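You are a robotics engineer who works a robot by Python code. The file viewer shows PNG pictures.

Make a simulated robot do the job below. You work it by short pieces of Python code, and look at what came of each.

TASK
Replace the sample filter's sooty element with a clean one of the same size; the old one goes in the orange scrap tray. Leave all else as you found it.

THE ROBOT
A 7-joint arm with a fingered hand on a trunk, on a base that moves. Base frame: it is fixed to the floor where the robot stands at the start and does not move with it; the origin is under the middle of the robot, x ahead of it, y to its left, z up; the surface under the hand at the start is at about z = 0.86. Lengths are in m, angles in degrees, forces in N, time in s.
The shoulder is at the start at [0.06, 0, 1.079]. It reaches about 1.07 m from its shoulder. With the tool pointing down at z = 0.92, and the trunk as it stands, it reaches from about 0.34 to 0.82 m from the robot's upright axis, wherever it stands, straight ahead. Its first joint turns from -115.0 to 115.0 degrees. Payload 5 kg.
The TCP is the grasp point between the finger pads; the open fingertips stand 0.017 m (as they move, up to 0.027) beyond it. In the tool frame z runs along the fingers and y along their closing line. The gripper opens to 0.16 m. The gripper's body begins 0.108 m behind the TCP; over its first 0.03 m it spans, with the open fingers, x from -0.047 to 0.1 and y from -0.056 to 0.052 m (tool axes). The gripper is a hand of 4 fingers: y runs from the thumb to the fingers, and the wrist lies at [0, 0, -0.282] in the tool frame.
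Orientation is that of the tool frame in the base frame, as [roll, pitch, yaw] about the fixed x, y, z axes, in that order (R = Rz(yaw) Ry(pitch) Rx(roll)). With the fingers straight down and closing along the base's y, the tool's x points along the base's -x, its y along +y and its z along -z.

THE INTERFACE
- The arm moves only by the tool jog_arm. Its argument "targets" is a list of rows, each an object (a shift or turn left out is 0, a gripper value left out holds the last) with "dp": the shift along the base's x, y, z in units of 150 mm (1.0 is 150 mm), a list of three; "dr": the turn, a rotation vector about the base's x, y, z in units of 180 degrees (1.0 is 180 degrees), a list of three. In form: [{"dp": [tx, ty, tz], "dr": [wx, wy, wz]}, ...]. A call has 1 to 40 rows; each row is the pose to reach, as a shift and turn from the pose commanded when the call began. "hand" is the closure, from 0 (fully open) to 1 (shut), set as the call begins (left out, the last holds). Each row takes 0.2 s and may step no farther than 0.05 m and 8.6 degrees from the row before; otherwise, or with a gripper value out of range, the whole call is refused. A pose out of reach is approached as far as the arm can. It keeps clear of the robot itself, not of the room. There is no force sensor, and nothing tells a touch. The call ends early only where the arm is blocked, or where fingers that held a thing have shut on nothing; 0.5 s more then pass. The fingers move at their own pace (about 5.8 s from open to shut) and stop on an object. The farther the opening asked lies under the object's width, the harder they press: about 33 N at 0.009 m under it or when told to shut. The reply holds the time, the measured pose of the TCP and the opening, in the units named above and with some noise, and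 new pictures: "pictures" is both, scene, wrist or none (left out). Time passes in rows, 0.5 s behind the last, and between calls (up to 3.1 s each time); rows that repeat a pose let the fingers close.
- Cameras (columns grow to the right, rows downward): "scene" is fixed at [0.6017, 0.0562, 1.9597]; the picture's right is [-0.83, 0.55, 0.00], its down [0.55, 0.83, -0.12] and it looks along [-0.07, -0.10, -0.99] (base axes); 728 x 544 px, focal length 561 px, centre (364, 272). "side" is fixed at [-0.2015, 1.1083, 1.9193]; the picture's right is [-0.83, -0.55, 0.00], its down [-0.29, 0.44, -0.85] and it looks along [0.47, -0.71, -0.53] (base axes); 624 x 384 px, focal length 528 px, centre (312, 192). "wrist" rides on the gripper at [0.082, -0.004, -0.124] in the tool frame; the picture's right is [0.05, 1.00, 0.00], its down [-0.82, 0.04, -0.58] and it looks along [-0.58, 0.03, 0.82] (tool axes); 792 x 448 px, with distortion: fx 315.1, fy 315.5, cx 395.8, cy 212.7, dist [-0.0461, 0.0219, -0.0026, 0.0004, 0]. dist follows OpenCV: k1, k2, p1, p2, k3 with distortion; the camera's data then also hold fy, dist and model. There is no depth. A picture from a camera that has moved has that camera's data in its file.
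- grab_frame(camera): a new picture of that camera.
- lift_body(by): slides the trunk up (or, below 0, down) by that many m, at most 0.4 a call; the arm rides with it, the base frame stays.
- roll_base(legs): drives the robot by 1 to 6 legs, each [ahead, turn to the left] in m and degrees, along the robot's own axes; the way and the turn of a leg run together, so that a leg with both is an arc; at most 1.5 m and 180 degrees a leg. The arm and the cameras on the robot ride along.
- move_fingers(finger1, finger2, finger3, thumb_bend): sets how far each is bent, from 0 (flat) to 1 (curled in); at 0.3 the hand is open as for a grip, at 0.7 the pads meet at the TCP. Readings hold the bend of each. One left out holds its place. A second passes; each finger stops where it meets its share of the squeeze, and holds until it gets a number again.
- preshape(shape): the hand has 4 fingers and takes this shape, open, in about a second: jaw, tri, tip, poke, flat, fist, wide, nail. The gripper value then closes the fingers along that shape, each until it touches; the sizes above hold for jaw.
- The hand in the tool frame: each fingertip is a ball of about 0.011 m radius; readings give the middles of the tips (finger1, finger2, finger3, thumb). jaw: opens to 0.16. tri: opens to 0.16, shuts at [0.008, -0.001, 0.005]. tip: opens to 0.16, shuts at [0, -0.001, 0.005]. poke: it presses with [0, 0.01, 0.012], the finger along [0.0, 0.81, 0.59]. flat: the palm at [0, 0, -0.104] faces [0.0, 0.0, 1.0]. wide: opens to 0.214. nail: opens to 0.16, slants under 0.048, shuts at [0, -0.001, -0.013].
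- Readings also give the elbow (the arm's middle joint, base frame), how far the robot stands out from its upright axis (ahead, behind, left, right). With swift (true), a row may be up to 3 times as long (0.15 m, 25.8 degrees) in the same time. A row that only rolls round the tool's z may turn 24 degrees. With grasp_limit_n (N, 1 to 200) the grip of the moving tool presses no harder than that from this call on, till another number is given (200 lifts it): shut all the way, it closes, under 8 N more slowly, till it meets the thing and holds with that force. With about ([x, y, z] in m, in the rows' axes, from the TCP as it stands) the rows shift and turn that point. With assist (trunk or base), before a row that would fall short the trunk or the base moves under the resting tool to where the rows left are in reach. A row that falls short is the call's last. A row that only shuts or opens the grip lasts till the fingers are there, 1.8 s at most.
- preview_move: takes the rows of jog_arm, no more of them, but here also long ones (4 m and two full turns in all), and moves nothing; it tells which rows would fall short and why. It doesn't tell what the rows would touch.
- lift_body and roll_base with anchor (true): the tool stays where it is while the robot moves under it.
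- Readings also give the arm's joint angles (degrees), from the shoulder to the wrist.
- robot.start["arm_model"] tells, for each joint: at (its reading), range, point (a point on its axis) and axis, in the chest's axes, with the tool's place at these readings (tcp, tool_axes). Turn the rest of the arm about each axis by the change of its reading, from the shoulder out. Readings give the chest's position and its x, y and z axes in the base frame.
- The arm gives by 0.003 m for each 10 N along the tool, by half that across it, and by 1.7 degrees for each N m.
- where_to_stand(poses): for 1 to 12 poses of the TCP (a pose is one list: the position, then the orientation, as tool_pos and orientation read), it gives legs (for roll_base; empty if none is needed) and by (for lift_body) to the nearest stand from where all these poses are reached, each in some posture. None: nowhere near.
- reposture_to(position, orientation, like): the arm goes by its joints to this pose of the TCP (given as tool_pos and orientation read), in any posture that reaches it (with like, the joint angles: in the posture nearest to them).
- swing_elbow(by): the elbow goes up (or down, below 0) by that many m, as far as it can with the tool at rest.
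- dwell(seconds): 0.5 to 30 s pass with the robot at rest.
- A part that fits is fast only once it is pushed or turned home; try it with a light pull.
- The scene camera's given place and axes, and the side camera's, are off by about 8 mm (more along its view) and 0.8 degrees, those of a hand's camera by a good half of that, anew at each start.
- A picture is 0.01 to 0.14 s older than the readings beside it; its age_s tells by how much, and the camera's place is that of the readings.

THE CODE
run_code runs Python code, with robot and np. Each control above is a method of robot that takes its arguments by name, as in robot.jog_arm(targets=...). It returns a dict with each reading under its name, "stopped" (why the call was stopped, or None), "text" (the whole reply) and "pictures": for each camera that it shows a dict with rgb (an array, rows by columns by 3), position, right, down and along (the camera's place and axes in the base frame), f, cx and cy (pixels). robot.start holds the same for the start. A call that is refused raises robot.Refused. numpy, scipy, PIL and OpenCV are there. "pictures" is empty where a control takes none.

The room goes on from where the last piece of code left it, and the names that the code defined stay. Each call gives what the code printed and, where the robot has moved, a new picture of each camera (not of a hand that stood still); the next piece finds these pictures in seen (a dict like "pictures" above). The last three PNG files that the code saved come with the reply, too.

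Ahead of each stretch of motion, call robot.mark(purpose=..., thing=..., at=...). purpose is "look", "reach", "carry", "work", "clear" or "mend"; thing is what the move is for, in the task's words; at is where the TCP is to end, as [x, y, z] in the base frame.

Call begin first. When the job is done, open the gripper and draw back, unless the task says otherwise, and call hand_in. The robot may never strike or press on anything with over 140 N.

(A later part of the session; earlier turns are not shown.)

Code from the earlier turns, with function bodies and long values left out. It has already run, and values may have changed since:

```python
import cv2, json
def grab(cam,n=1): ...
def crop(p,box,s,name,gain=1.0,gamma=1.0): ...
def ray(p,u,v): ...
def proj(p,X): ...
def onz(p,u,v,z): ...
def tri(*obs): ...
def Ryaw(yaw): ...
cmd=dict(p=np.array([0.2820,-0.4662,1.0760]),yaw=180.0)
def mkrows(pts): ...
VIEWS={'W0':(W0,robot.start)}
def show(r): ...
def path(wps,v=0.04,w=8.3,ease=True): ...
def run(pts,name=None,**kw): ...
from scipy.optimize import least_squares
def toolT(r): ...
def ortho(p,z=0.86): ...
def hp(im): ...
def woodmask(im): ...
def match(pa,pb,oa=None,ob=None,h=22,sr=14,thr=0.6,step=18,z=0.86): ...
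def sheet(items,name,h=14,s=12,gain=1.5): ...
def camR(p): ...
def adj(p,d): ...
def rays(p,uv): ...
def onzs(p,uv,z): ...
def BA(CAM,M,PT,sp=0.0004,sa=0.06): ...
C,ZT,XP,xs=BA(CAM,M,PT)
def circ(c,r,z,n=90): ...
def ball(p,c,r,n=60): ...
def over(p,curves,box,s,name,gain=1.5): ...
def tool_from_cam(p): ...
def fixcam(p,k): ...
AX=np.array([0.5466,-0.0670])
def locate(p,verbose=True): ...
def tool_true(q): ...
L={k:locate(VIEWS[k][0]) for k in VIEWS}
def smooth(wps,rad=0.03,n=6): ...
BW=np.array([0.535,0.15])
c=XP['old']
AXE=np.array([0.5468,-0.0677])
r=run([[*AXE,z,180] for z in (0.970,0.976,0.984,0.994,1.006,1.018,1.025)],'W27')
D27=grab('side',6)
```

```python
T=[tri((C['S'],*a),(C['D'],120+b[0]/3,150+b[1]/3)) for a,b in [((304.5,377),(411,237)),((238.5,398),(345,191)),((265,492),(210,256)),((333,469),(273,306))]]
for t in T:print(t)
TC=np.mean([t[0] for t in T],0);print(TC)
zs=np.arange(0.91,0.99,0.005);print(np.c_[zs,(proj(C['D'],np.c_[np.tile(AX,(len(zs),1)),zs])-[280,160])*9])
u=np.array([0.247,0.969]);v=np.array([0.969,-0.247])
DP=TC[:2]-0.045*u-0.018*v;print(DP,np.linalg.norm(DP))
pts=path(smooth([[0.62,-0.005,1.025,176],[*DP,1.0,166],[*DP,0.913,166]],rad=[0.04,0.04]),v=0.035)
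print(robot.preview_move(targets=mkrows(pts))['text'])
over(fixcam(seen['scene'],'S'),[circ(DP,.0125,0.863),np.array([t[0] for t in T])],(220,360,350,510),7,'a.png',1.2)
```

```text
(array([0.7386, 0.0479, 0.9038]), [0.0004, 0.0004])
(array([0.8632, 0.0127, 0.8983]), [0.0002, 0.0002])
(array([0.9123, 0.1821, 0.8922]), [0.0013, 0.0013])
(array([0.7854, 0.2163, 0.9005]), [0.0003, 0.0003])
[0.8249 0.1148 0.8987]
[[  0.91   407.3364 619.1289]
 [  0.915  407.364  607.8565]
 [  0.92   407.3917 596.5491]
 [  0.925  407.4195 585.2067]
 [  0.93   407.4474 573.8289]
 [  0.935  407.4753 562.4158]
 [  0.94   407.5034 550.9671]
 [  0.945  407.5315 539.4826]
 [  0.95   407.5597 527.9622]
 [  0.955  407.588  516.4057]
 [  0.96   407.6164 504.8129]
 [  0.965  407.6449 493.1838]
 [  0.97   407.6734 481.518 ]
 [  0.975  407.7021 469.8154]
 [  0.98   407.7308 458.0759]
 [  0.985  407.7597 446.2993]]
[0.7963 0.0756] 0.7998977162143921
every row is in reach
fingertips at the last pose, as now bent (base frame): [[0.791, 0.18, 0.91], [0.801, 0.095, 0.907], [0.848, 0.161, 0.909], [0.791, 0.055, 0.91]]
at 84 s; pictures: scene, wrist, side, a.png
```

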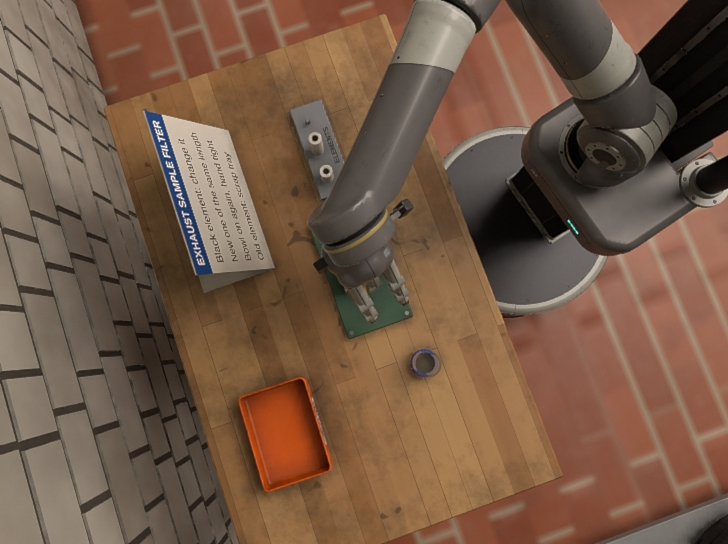

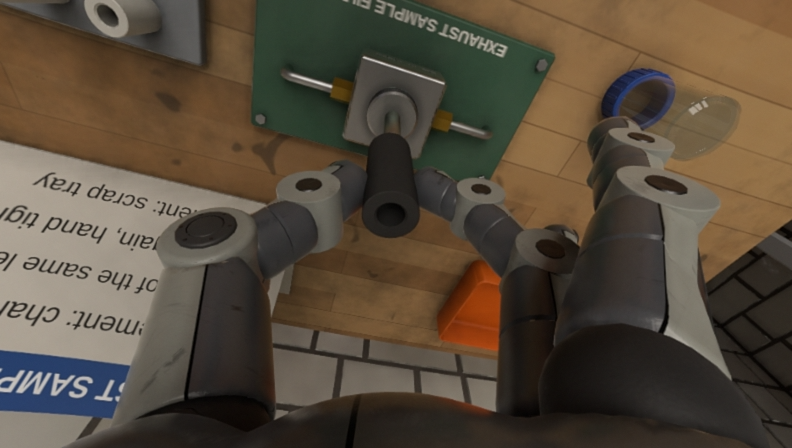

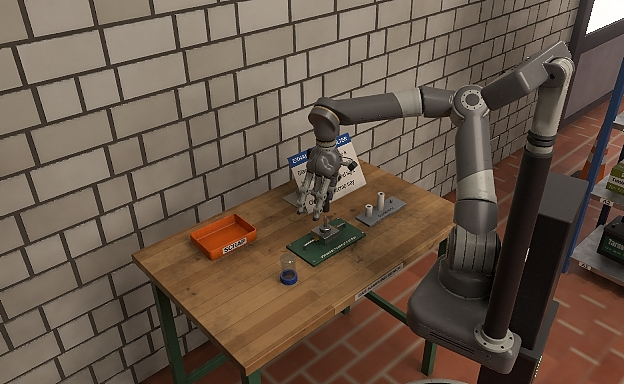

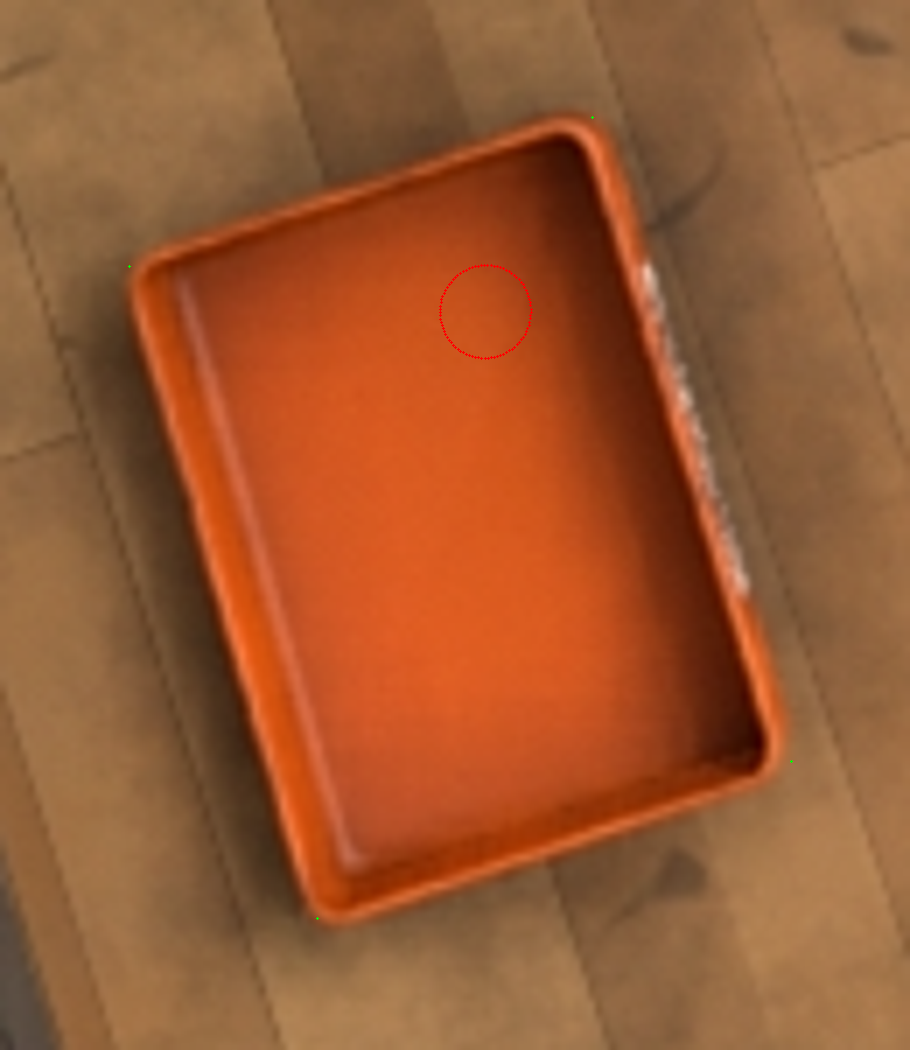

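```python
DP=TC[:2]-0.033*u-0.013*v
pts=path(smooth([[0.64,0.01,1.025,174],[*DP,1.0,166],[*DP,0.92,166]],rad=[0.04,0.04]),v=0.035)
pts=np.vstack([pts,[[*DP,0.914,166],[*DP,0.911,166]]])
pv=robot.preview_move(targets=mkrows(pts))['text'];print(pv)
assert 'every row is in reach' in pv
robot.mark(purpose='carry',thing='sooty element',at=[*DP,0.911])
r=run(pts,'W28')
crop(VIEWS['W28'][0],(200,30,700,330),3,'a.png',1.5)
D28=grab('side',6);S28=grab('scene',6)
crop(D28,(170,170,400,280),6,'c.png',1.5)
print(onz(C['S'],356,266,0.957))
over(fixcam(S28,'S'),[circ(AX,.0055,0.95),circ(AX,.019,0.918)],(330,240,385,295),16,'b.png',1.5)
```

```text
every row is in reach
fingertips at the last pose, as now bent (base frame): [[0.799, 0.19, 0.908], [0.809, 0.105, 0.905], [0.856, 0.171, 0.907], [0.799, 0.066, 0.908]]
{'stopped': None, 'time': 86.7, 'tool_pos': [0.8047, 0.085, 0.9107], 'orientation': [-179.9, 0.0, 166.3], 'opening': 0.02, 'bend': [0.23, 0.65, 0.27, 0.65], 'joint angles': [11.9, 70.7, 61.8, 41.3, -89.9, 105.9, -86.1]}
  tips [[0.0302, 0.0999, 0.0031], [0.0004, 0.02, 0.0062], [-0.0299, 0.0951, 0.0035], [-0.0001, -0.0214, 0.0033]] chest [-0.0002, -0.0002, 1.0792] cmd {'p': array([0.8041, 0.086 , 0.911 ]), 'yaw': 166.0}
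[ 0.5474 -0.0666  0.957 ]
at 87 s; pictures: scene, wrist, side, a.png, c.png, b.png
```

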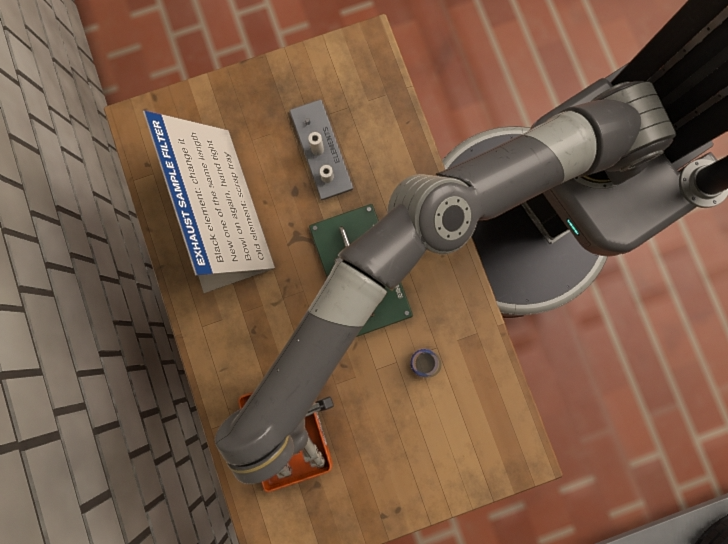

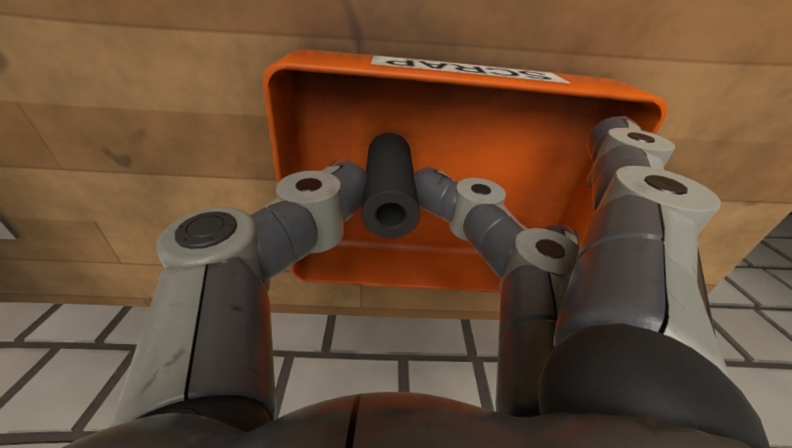

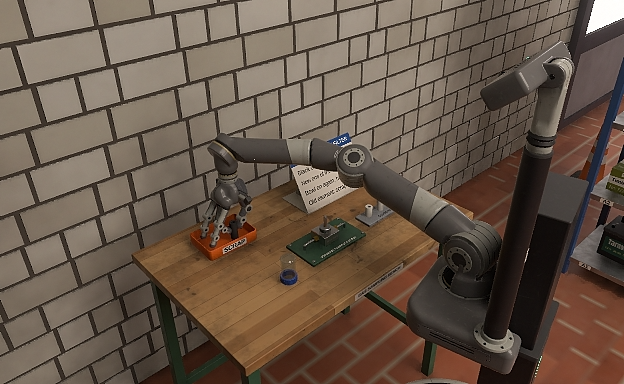

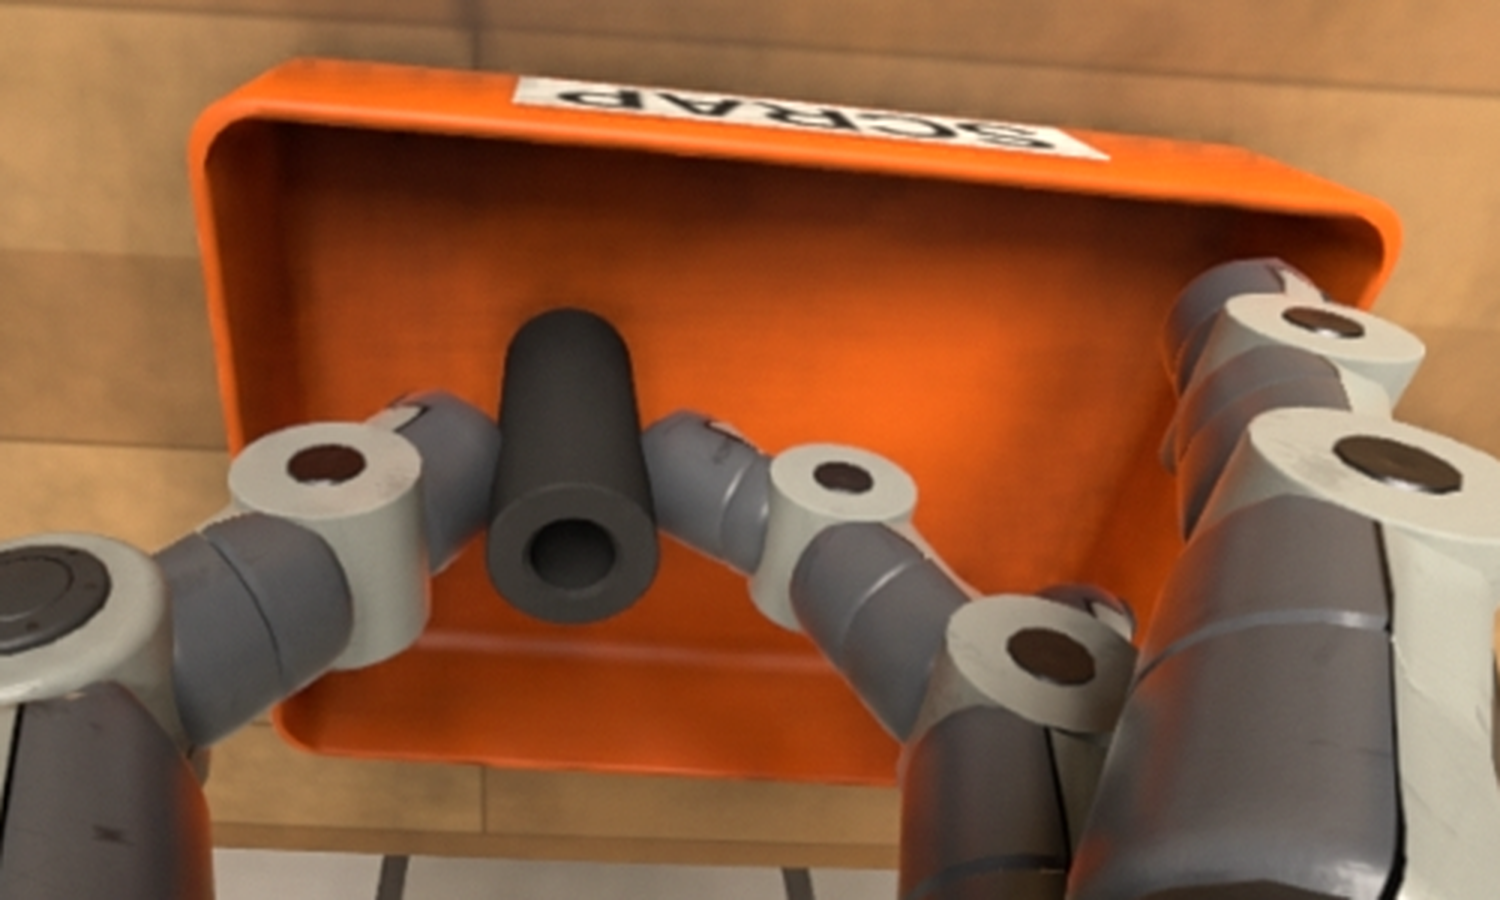

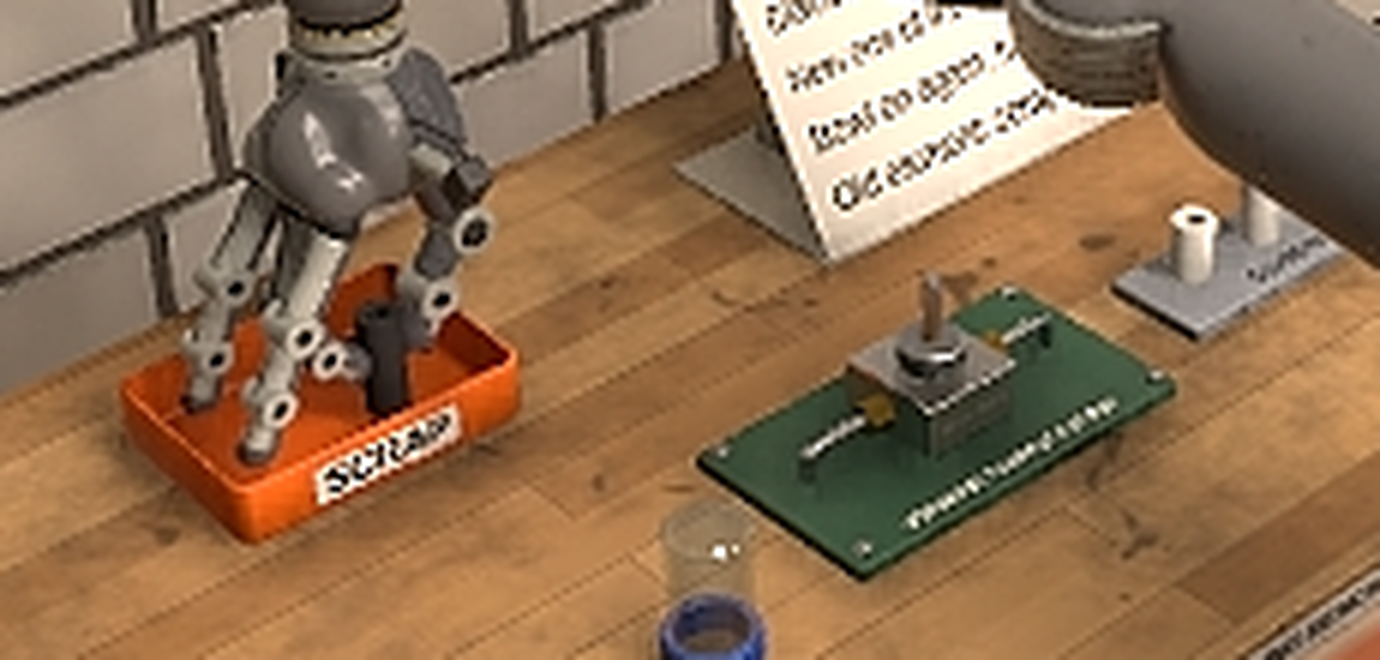

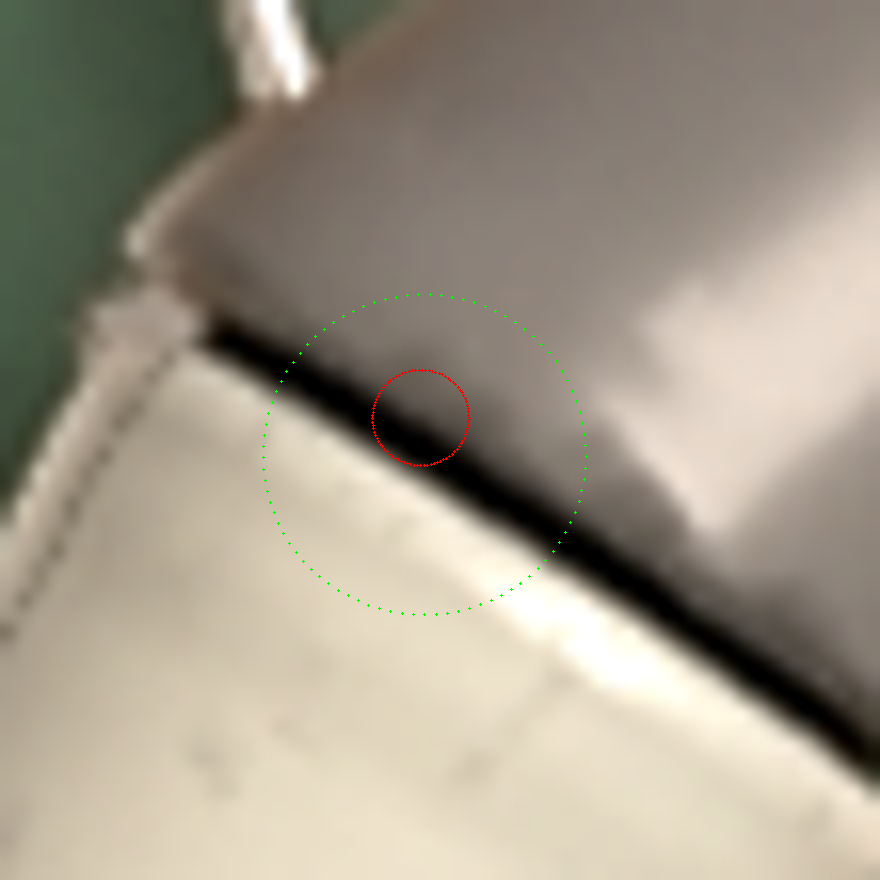

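```python
robot.mark(purpose='clear',thing='sooty element',at=[*DP,0.98])
r=run([[*DP,0.911,166]],'W29',hand=0.73)
assert r['opening']>0.034
NE=XP['long'][:2]
robot.mark(purpose='reach',thing='clean long element',at=[*NE,0.918])
pts=path(smooth([[*DP,1.01,166],[0.58,-0.07,1.025,188],[*NE,1.01,210],[*NE,0.965,210]],rad=[0.045,0.1,0.03]),v=0.045)
pv=robot.preview_move(targets=mkrows(pts))['text'];print(pv)
assert 'every row is in reach' in pv
r=run(pts,'W30')
L['W30']=locate(VIEWS['W30'][0])
c=XP['long']
over(L['W30'],[circ(c,.0125,c[2]),circ(c,.0065,c[2]),circ(c,.0125,0.870)],(290,60,490,250),6,'b.png',1.2)
S30=grab('scene',6);D30=grab('side',6)
over(fixcam(S30,'S'),[circ(AX,.0055,0.95),circ(AX,.019,0.918)],(330,240,385,295),16,'a.png',1.5)
```

```text
{'stopped': None, 'time': 88.2, 'tool_pos': [0.8049, 0.0846, 0.9108], 'orientation': [180.0, 0.0, 166.3], 'opening': 0.0427, 'bend': [0.05, 0.59, 0.02, 0.59], 'joint angles': [11.9, 70.8, 61.8, 41.3, -89.9, 105.8, -86.1]}
  tips [[0.03, 0.1211, -0.0108], [0.0007, 0.0318, 0.0067], [-0.0295, 0.1237, -0.0142], [-0.001, -0.0346, 0.0037]] chest [-0.0003, -0.0004, 1.0792] cmd {'p': array([0.8041, 0.086 , 0.911 ]), 'yaw': 166.0}
every row is in reach
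fingertips at the last pose, as now bent (base frame): [[0.389, -0.227, 0.976], [0.459, -0.29, 0.958], [0.439, -0.195, 0.98], [0.492, -0.347, 0.961]]
{'stopped': None, 'time': 91.9, 'tool_pos': [0.4777, -0.3167, 0.9639], 'orientation': [-179.9, 0.2, -149.9], 'opening': 0.0428, 'bend': [0.01, 0.59, 0.01, 0.59], 'joint angles': [92.6, 53.8, 84.5, 102.6, -82.9, 93.2, -143.5]}
  tips [[0.0302, 0.1244, -0.0145], [0.0007, 0.0318, 0.0067], [-0.0299, 0.1252, -0.0142], [-0.001, -0.0346, 0.0037]] chest [-0.0003, -0.0007, 1.0794] cmd {'p': array([ 0.4755, -0.3173,  0.965 ]), 'yaw': 210.0}
217 tool [ 0.4767 -0.3166  0.9641] [ 179.9233    0.2211 -149.9068]
at 92 s; pictures: scene, wrist, side, b.png, a.png
```

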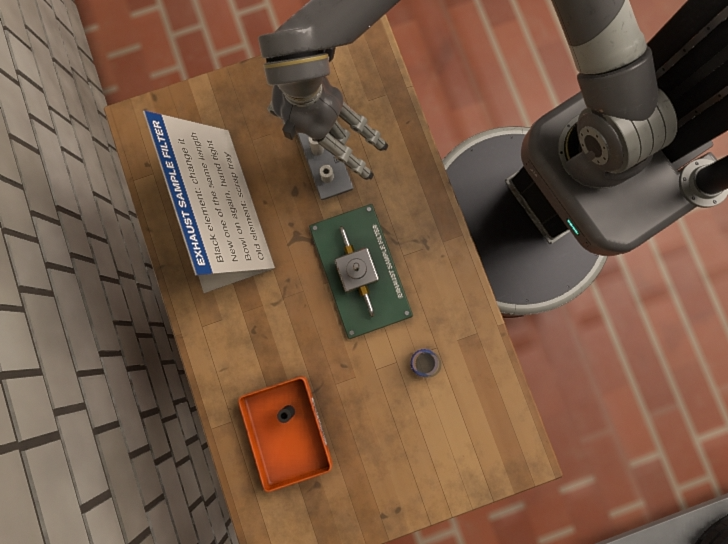

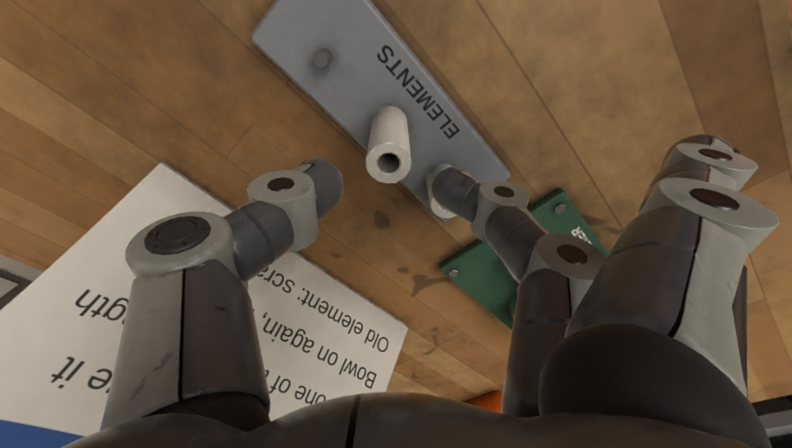

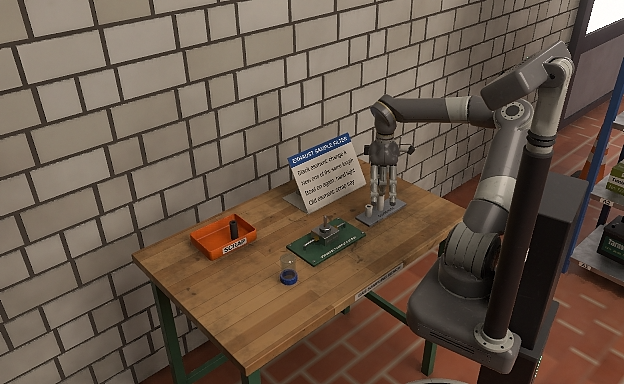

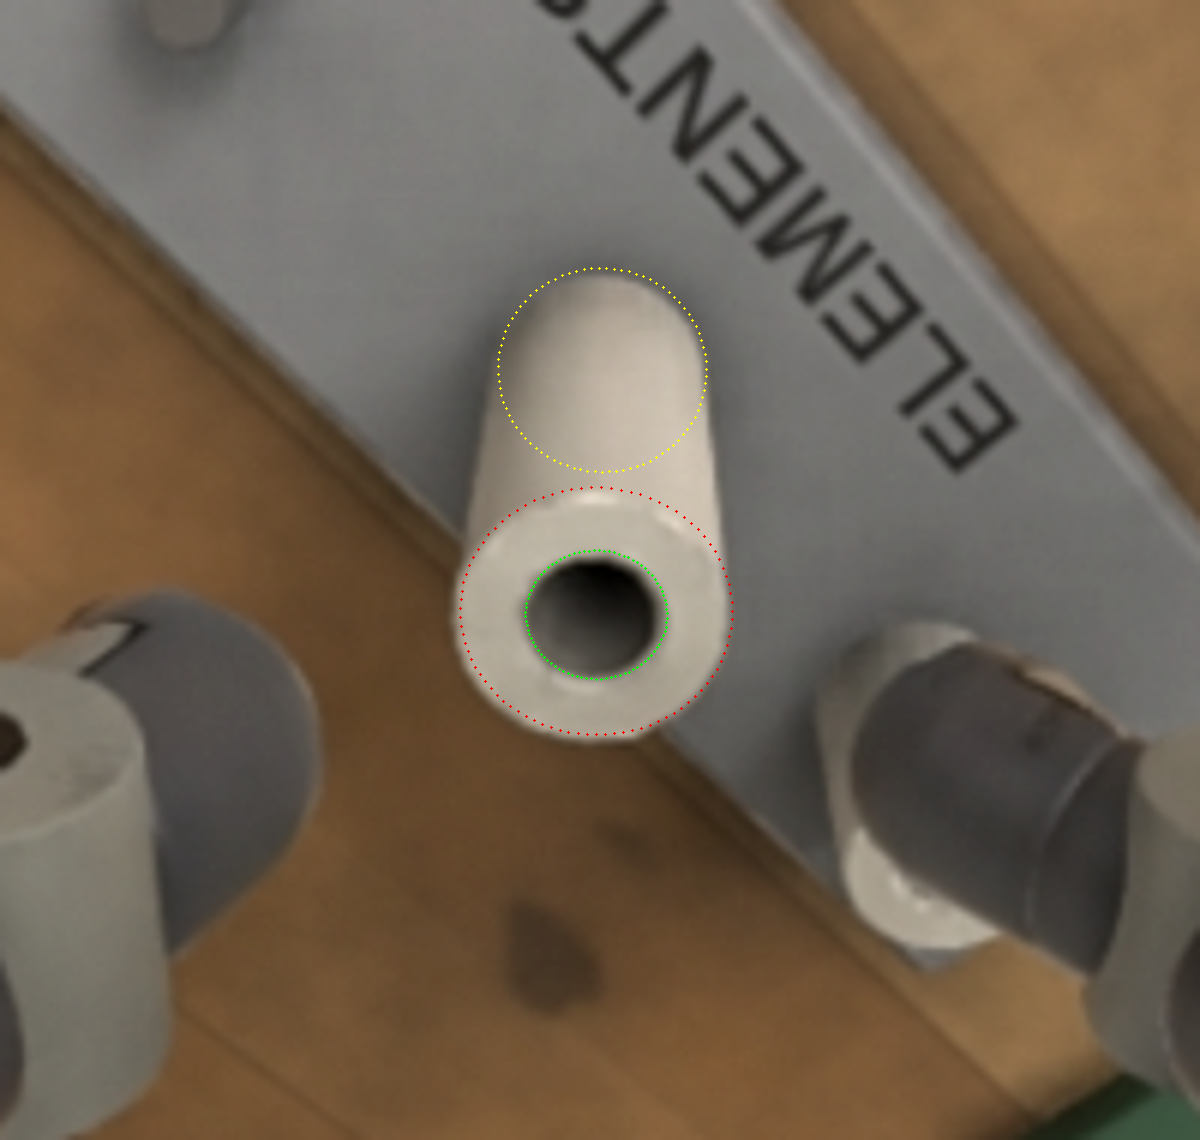

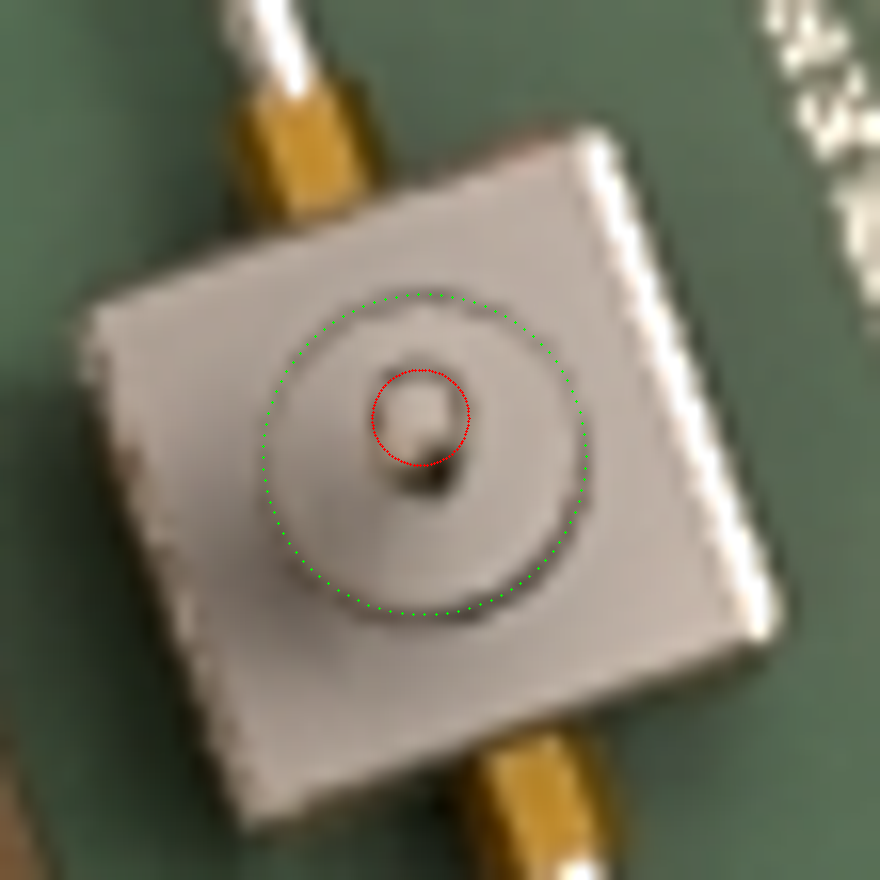

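```python
NC=np.array([0.4754,-0.3176])
robot.mark(purpose='reach',thing='clean long element',at=[*NE,0.918])
r=run(path([[*NC,0.9185,210]],v=0.02),'W31')
assert r['stopped'] is None
L['W31']=locate(VIEWS['W31'][0])
r=run([[*NC,0.9185,210]],'W32',hand=1.0,grasp_limit_n=18)
assert 0.017<r['opening']<0.027
robot.mark(purpose='carry',thing='clean long element',at=[*AX,0.965])
pts=[[*NC,z,210] for z in (0.923,0.931,0.942)]
p0=cmd['p'].copy();cmd['p']=np.array([*NC,0.942])
pts=np.vstack([pts,path(smooth([[*NC,1.03,210],[*AX,1.035,210],[*AX,1.027,210]],rad=[0.045,0.005]),v=0.035)]);cmd['p']=p0
r=run(pts,'W33')
L['W33']=locate(VIEWS['W33'][0])
crop(VIEWS['W32'][0],(250,30,550,270),4,'b.png',1.2)
crop(VIEWS['W33'][0],(250,30,550,270),4,'a.png',1.2)
D33=grab('side',6)
crop(D33,(280,160,400,260),9,'c.png',1.5)
```

```text
{'stopped': None, 'time': 93.0, 'tool_pos': [0.4763, -0.3174, 0.9185], 'orientation': [-179.9, 0.2, -149.9], 'opening': 0.0428, 'bend': [0.01, 0.59, 0.01, 0.59], 'joint angles': [91.7, 57.1, 81.5, 105.2, -85.4, 89.0, -139.5]}
  tips [[0.0302, 0.1244, -0.0145], [0.0007, 0.0318, 0.0067], [-0.0299, 0.1252, -0.0142], [-0.001, -0.0346, 0.0037]] chest [-0.0003, -0.0007, 1.079] cmd {'p': array([ 0.4754, -0.3176,  0.9185]), 'yaw': 210.0}
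147 tool [ 0.4756 -0.3172  0.9184] [ 179.9177    0.1979 -149.9679]
{'stopped': None, 'time': 94.9, 'tool_pos': [0.4763, -0.3175, 0.9188], 'orientation': [179.9, 0.3, -150.0], 'opening': 0.0215, 'bend': [0.14, 0.66, 0.14, 0.64], 'joint angles': [91.8, 57.0, 81.6, 105.2, -85.4, 88.9, -139.5]}
  tips [[0.0292, 0.1112, -0.0038], [0.0008, 0.0196, 0.0061], [-0.0305, 0.1103, -0.004], [-0.0002, -0.021, 0.003]] chest [-0.0004, -0.0006, 1.079] cmd {'p': array([ 0.4754, -0.3176,  0.9185]), 'yaw': 210.0}
{'stopped': None, 'time': 98.2, 'tool_pos': [0.5454, -0.0659, 1.0278], 'orientation': [-180.0, 0.2, -150.0], 'opening': 0.0213, 'bend': [0.27, 0.66, 0.27, 0.64], 'joint angles': [69.3, 46.1, 90.7, 104.4, -76.3, 96.5, -117.7]}
  tips [[0.0301, 0.0946, 0.003], [0.0008, 0.0196, 0.0061], [-0.0305, 0.0934, 0.0037], [-0.0002, -0.021, 0.003]] chest [-0.0004, -0.0005, 1.0792] cmd {'p': array([ 0.5466, -0.067 ,  1.027 ]), 'yaw': 210.0}
143 tool [ 0.5452 -0.0654  1.0276] [-179.9025    0.0783 -150.0158]
at 98 s; pictures: scene, wrist, side, b.png, a.png, c.png
```

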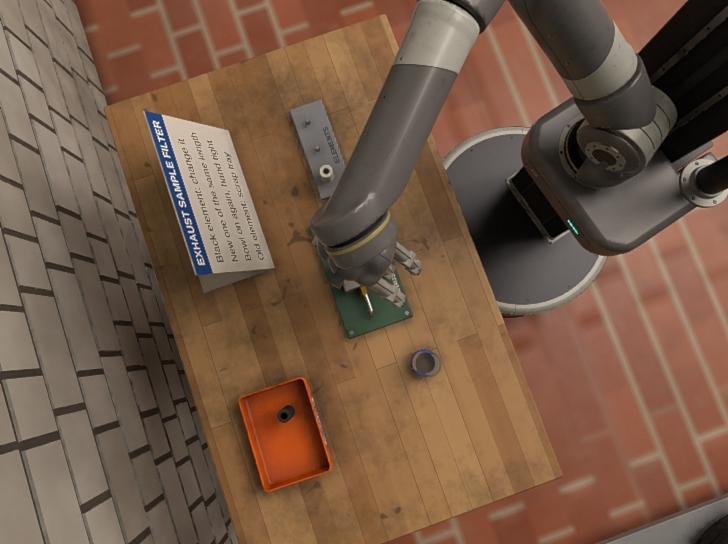

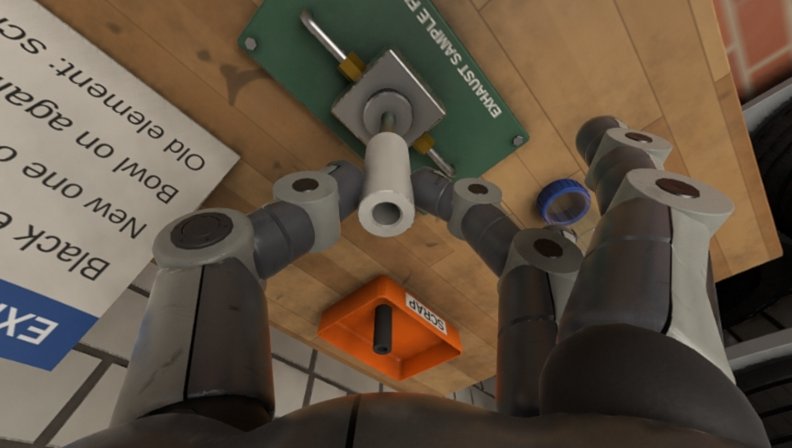

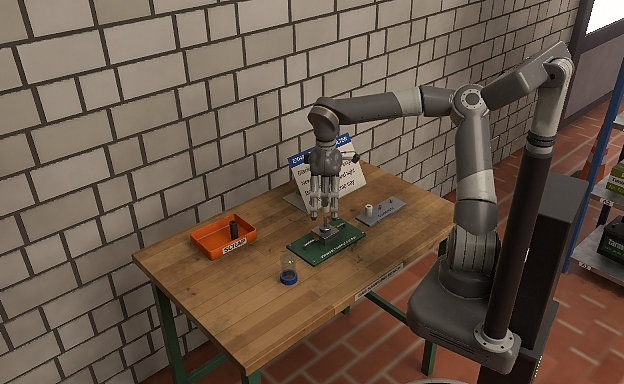

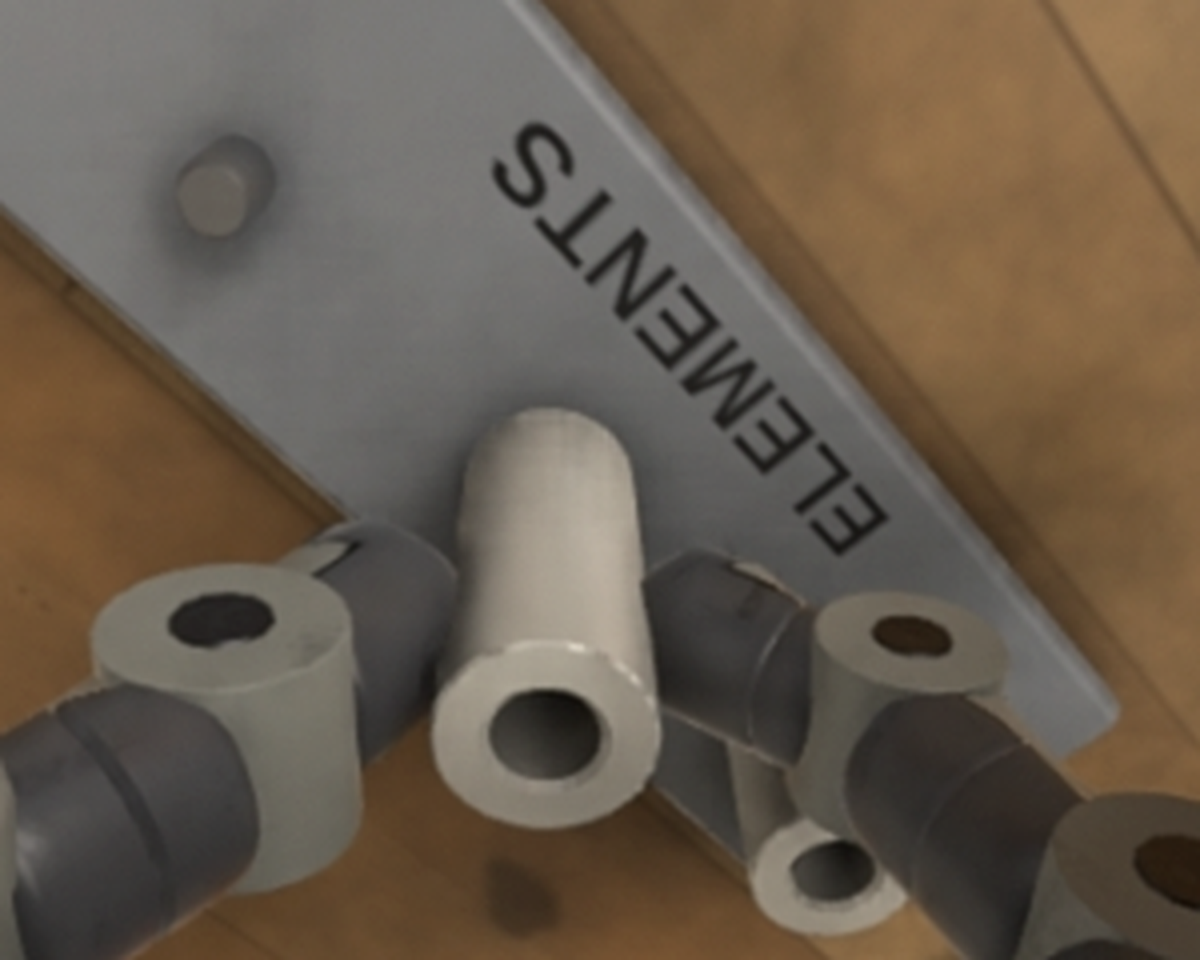

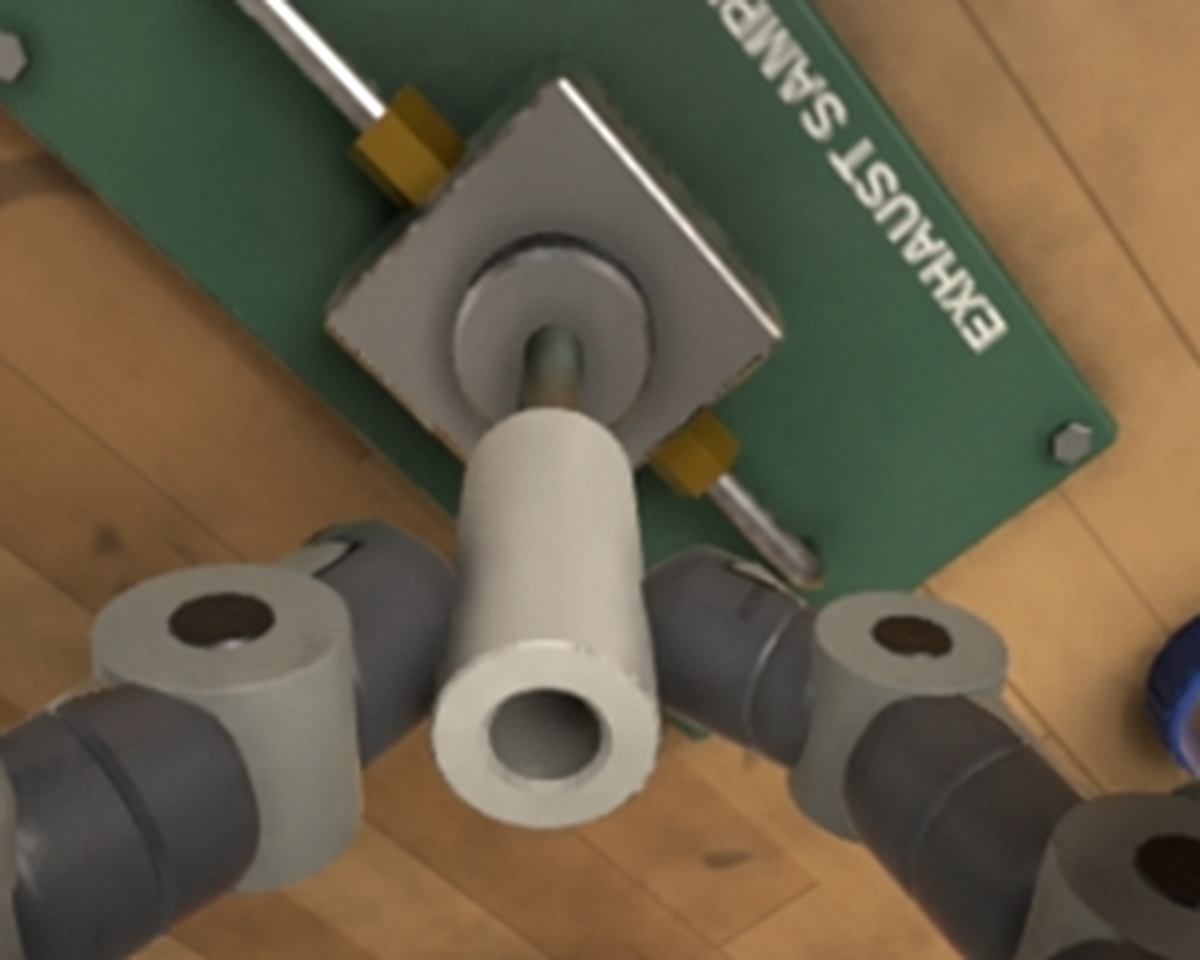

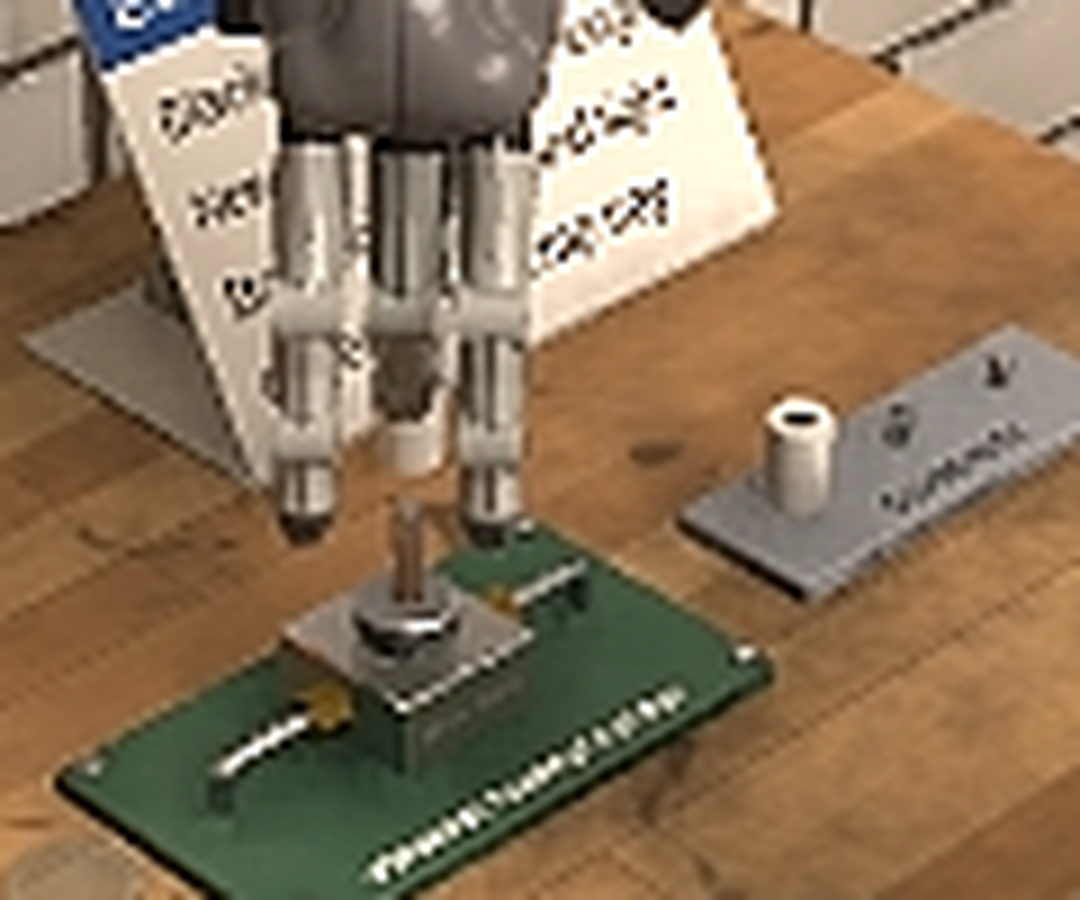

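```python
from scipy.ndimage import map_coordinates
def fitcirc(p,c0,r,z,angs=None,w=0.0018,fixr=False,sign=0):
    g=cv2.GaussianBlur(p['rgb'].astype(np.float32).mean(2),(0,0),0.7)
    angs=np.arange(0,360,6) if angs is None else angs
    c=np.array(c0[:2],float)
    for it in range(3):
        pts=[]
        for a in np.radians(angs):
            rr=np.linspace(r-w,r+w,41);X=np.c_[c[0]+rr*np.cos(a),c[1]+rr*np.sin(a),np.full(41,z)]
            uv=proj(p,X)-0.5;d=np.gradient(map_coordinates(g,[uv[:,1],uv[:,0]],order=3))
            i=(np.abs(d) if sign==0 else d*sign).argmax()
            if 0<i<40:pts.append(X[i,:2])
        pts=np.array(pts)
        s=least_squares(lambda x:np.linalg.norm(pts-x[:2],axis=1)-(r if fixr else x[2]),[*c,r],loss='soft_l1',f_scale=0.0002)
        c=s.x[:2]
    return s.x
q=L['W33'];t,R=tool_true(q)
ztop=t[2]+0.0164
top=fitcirc(q,onz(q,250+546/4,30+735/4,ztop),0.0125,ztop,angs=np.arange(-70,130,5),sign=-1)
bot=fitcirc(q,top,0.0125,ztop-0.064,angs=np.arange(130,290,5),fixr=True,sign=-1)
neck=fitcirc(q,AX,0.019,0.918,angs=np.arange(90,330,5))
print(t,top,bot,neck)
for k in ('W26','W27'):
    q2=L[k];t2,_=tool_true(q2);zt=t2[2]+0.017
    tp=fitcirc(q2,onz(q2,250+563/4,30+738/4,zt),0.0125,zt,angs=np.arange(-80,80,5),sign=1)
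    print(k,t2,tp,fitcirc(q2,tp,0.0125,zt-0.064,angs=np.arange(110,250,5),fixr=True,sign=1),fitcirc(q2,AX,0.019,0.918,angs=np.arange(60,300,5)))
over(q,[circ(top,.0125,ztop),circ(top,.0125,ztop-0.064),circ(AX,.019,0.918),circ(AX,.0055,0.918)],(330,70,450,250),7,'a.png',1.3)
```

```text
[ 0.5452 -0.0654  1.0276] [ 0.5468 -0.0654  0.0123] [ 0.5464 -0.0665  0.0125] [ 0.5462 -0.0675  0.0187]
W26 [ 0.5473 -0.0676  0.9652] [ 0.5483 -0.0666  0.0129] [ 0.5479 -0.0673  0.0125] [ 0.5462 -0.0674  0.0187]
W27 [ 0.547  -0.0681  1.0251] [ 0.548  -0.0671  0.0129] [ 0.5478 -0.0683  0.0125] [ 0.5462 -0.0672  0.0187]
at 98 s; pictures: a.png
```

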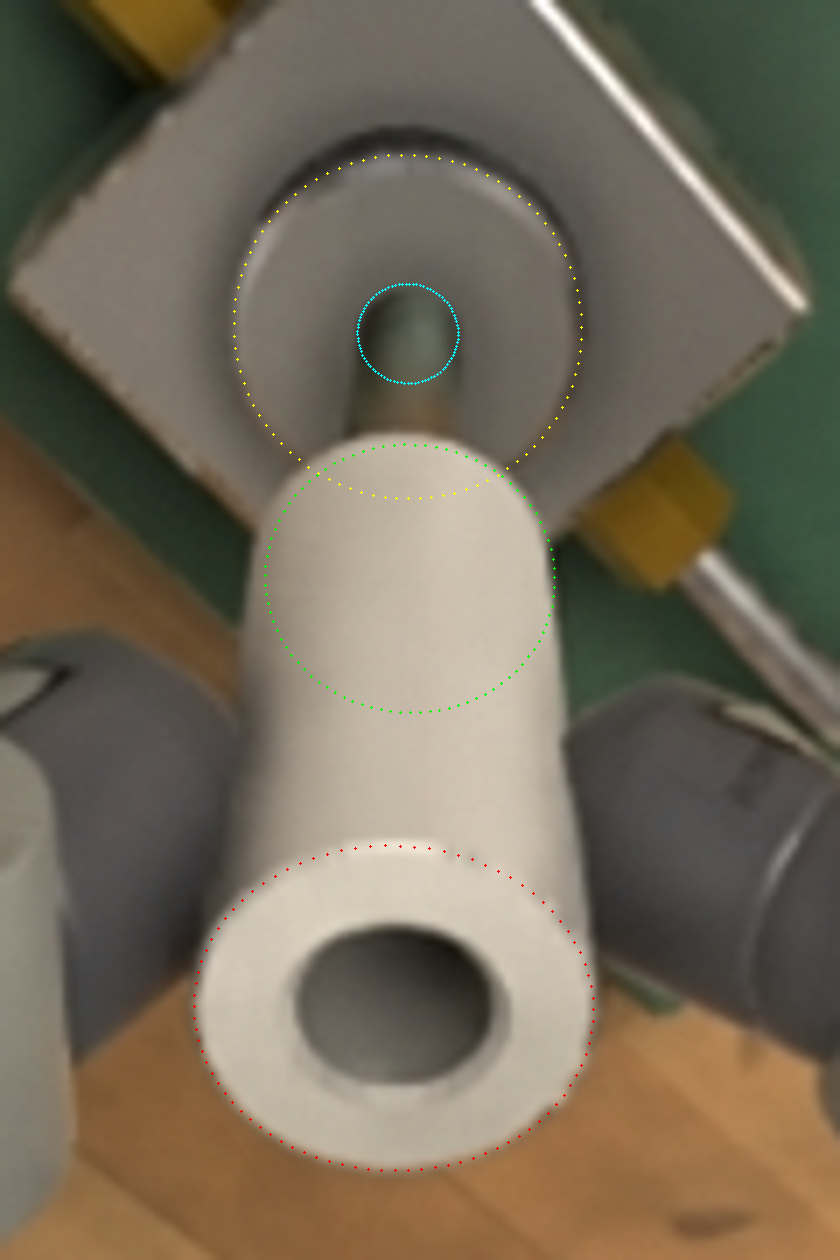

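```python
def meas(k):
    q=L[k]=locate(VIEWS[k][0]);t,R=tool_true(q);ztop=t[2]+0.0164
    top=fitcirc(q,onz(q,250+546/4,30+735/4,ztop),0.0125,ztop,angs=np.arange(-70,130,5),sign=-1)
    bot=fitcirc(q,top,0.0125,ztop-0.064,angs=np.arange(130,290,5),fixr=True,sign=-1)
    print('top',top,'bot',bot,'in-hand px',proj(q,[*top[:2],ztop]),proj(q,[*bot[:2],ztop-0.064]))
meas('W33')
AXN=AX+[0.0008,-0.0003]
robot.mark(purpose='carry',thing='clean long element',at=[*AX,0.965])
r=run([[*AXN,z,210] for z in (1.019,1.011,1.004)],'W34')
meas('W34')
crop(VIEWS['W34'][0],(250,30,550,270),4,'a.png',1.2)
```

```text
143 tool [ 0.5452 -0.0654  1.0276] [-179.9025    0.0783 -150.0158]
top [ 0.5468 -0.0654  0.0123] bot [ 0.5464 -0.0665  0.0125] in-hand px [[386.2924 215.2844]] [[387.369  151.9344]]
{'stopped': None, 'time': 99.2, 'tool_pos': [0.5477, -0.0666, 1.004], 'orientation': [-179.8, 0.1, -149.9], 'opening': 0.0213, 'bend': [0.27, 0.66, 0.27, 0.64], 'joint angles': [68.6, 47.6, 88.8, 106.0, -77.0, 93.6, -115.5]}
  tips [[0.0301, 0.0946, 0.003], [0.0008, 0.0196, 0.0061], [-0.0305, 0.0934, 0.0037], [-0.0002, -0.021, 0.003]] chest [-0.0004, -0.0005, 1.0792] cmd {'p': array([ 0.5474, -0.0673,  1.004 ]), 'yaw': 210.0}
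140 tool [ 0.5471 -0.0666  1.0034] [-179.9789    0.1492 -149.9607]
top [ 0.5487 -0.0666  0.0124] bot [ 0.5483 -0.0676  0.0125] in-hand px [[386.3309 215.2985]] [[387.3884 151.9083]]
at 99 s; pictures: scene, wrist, side, a.png
```

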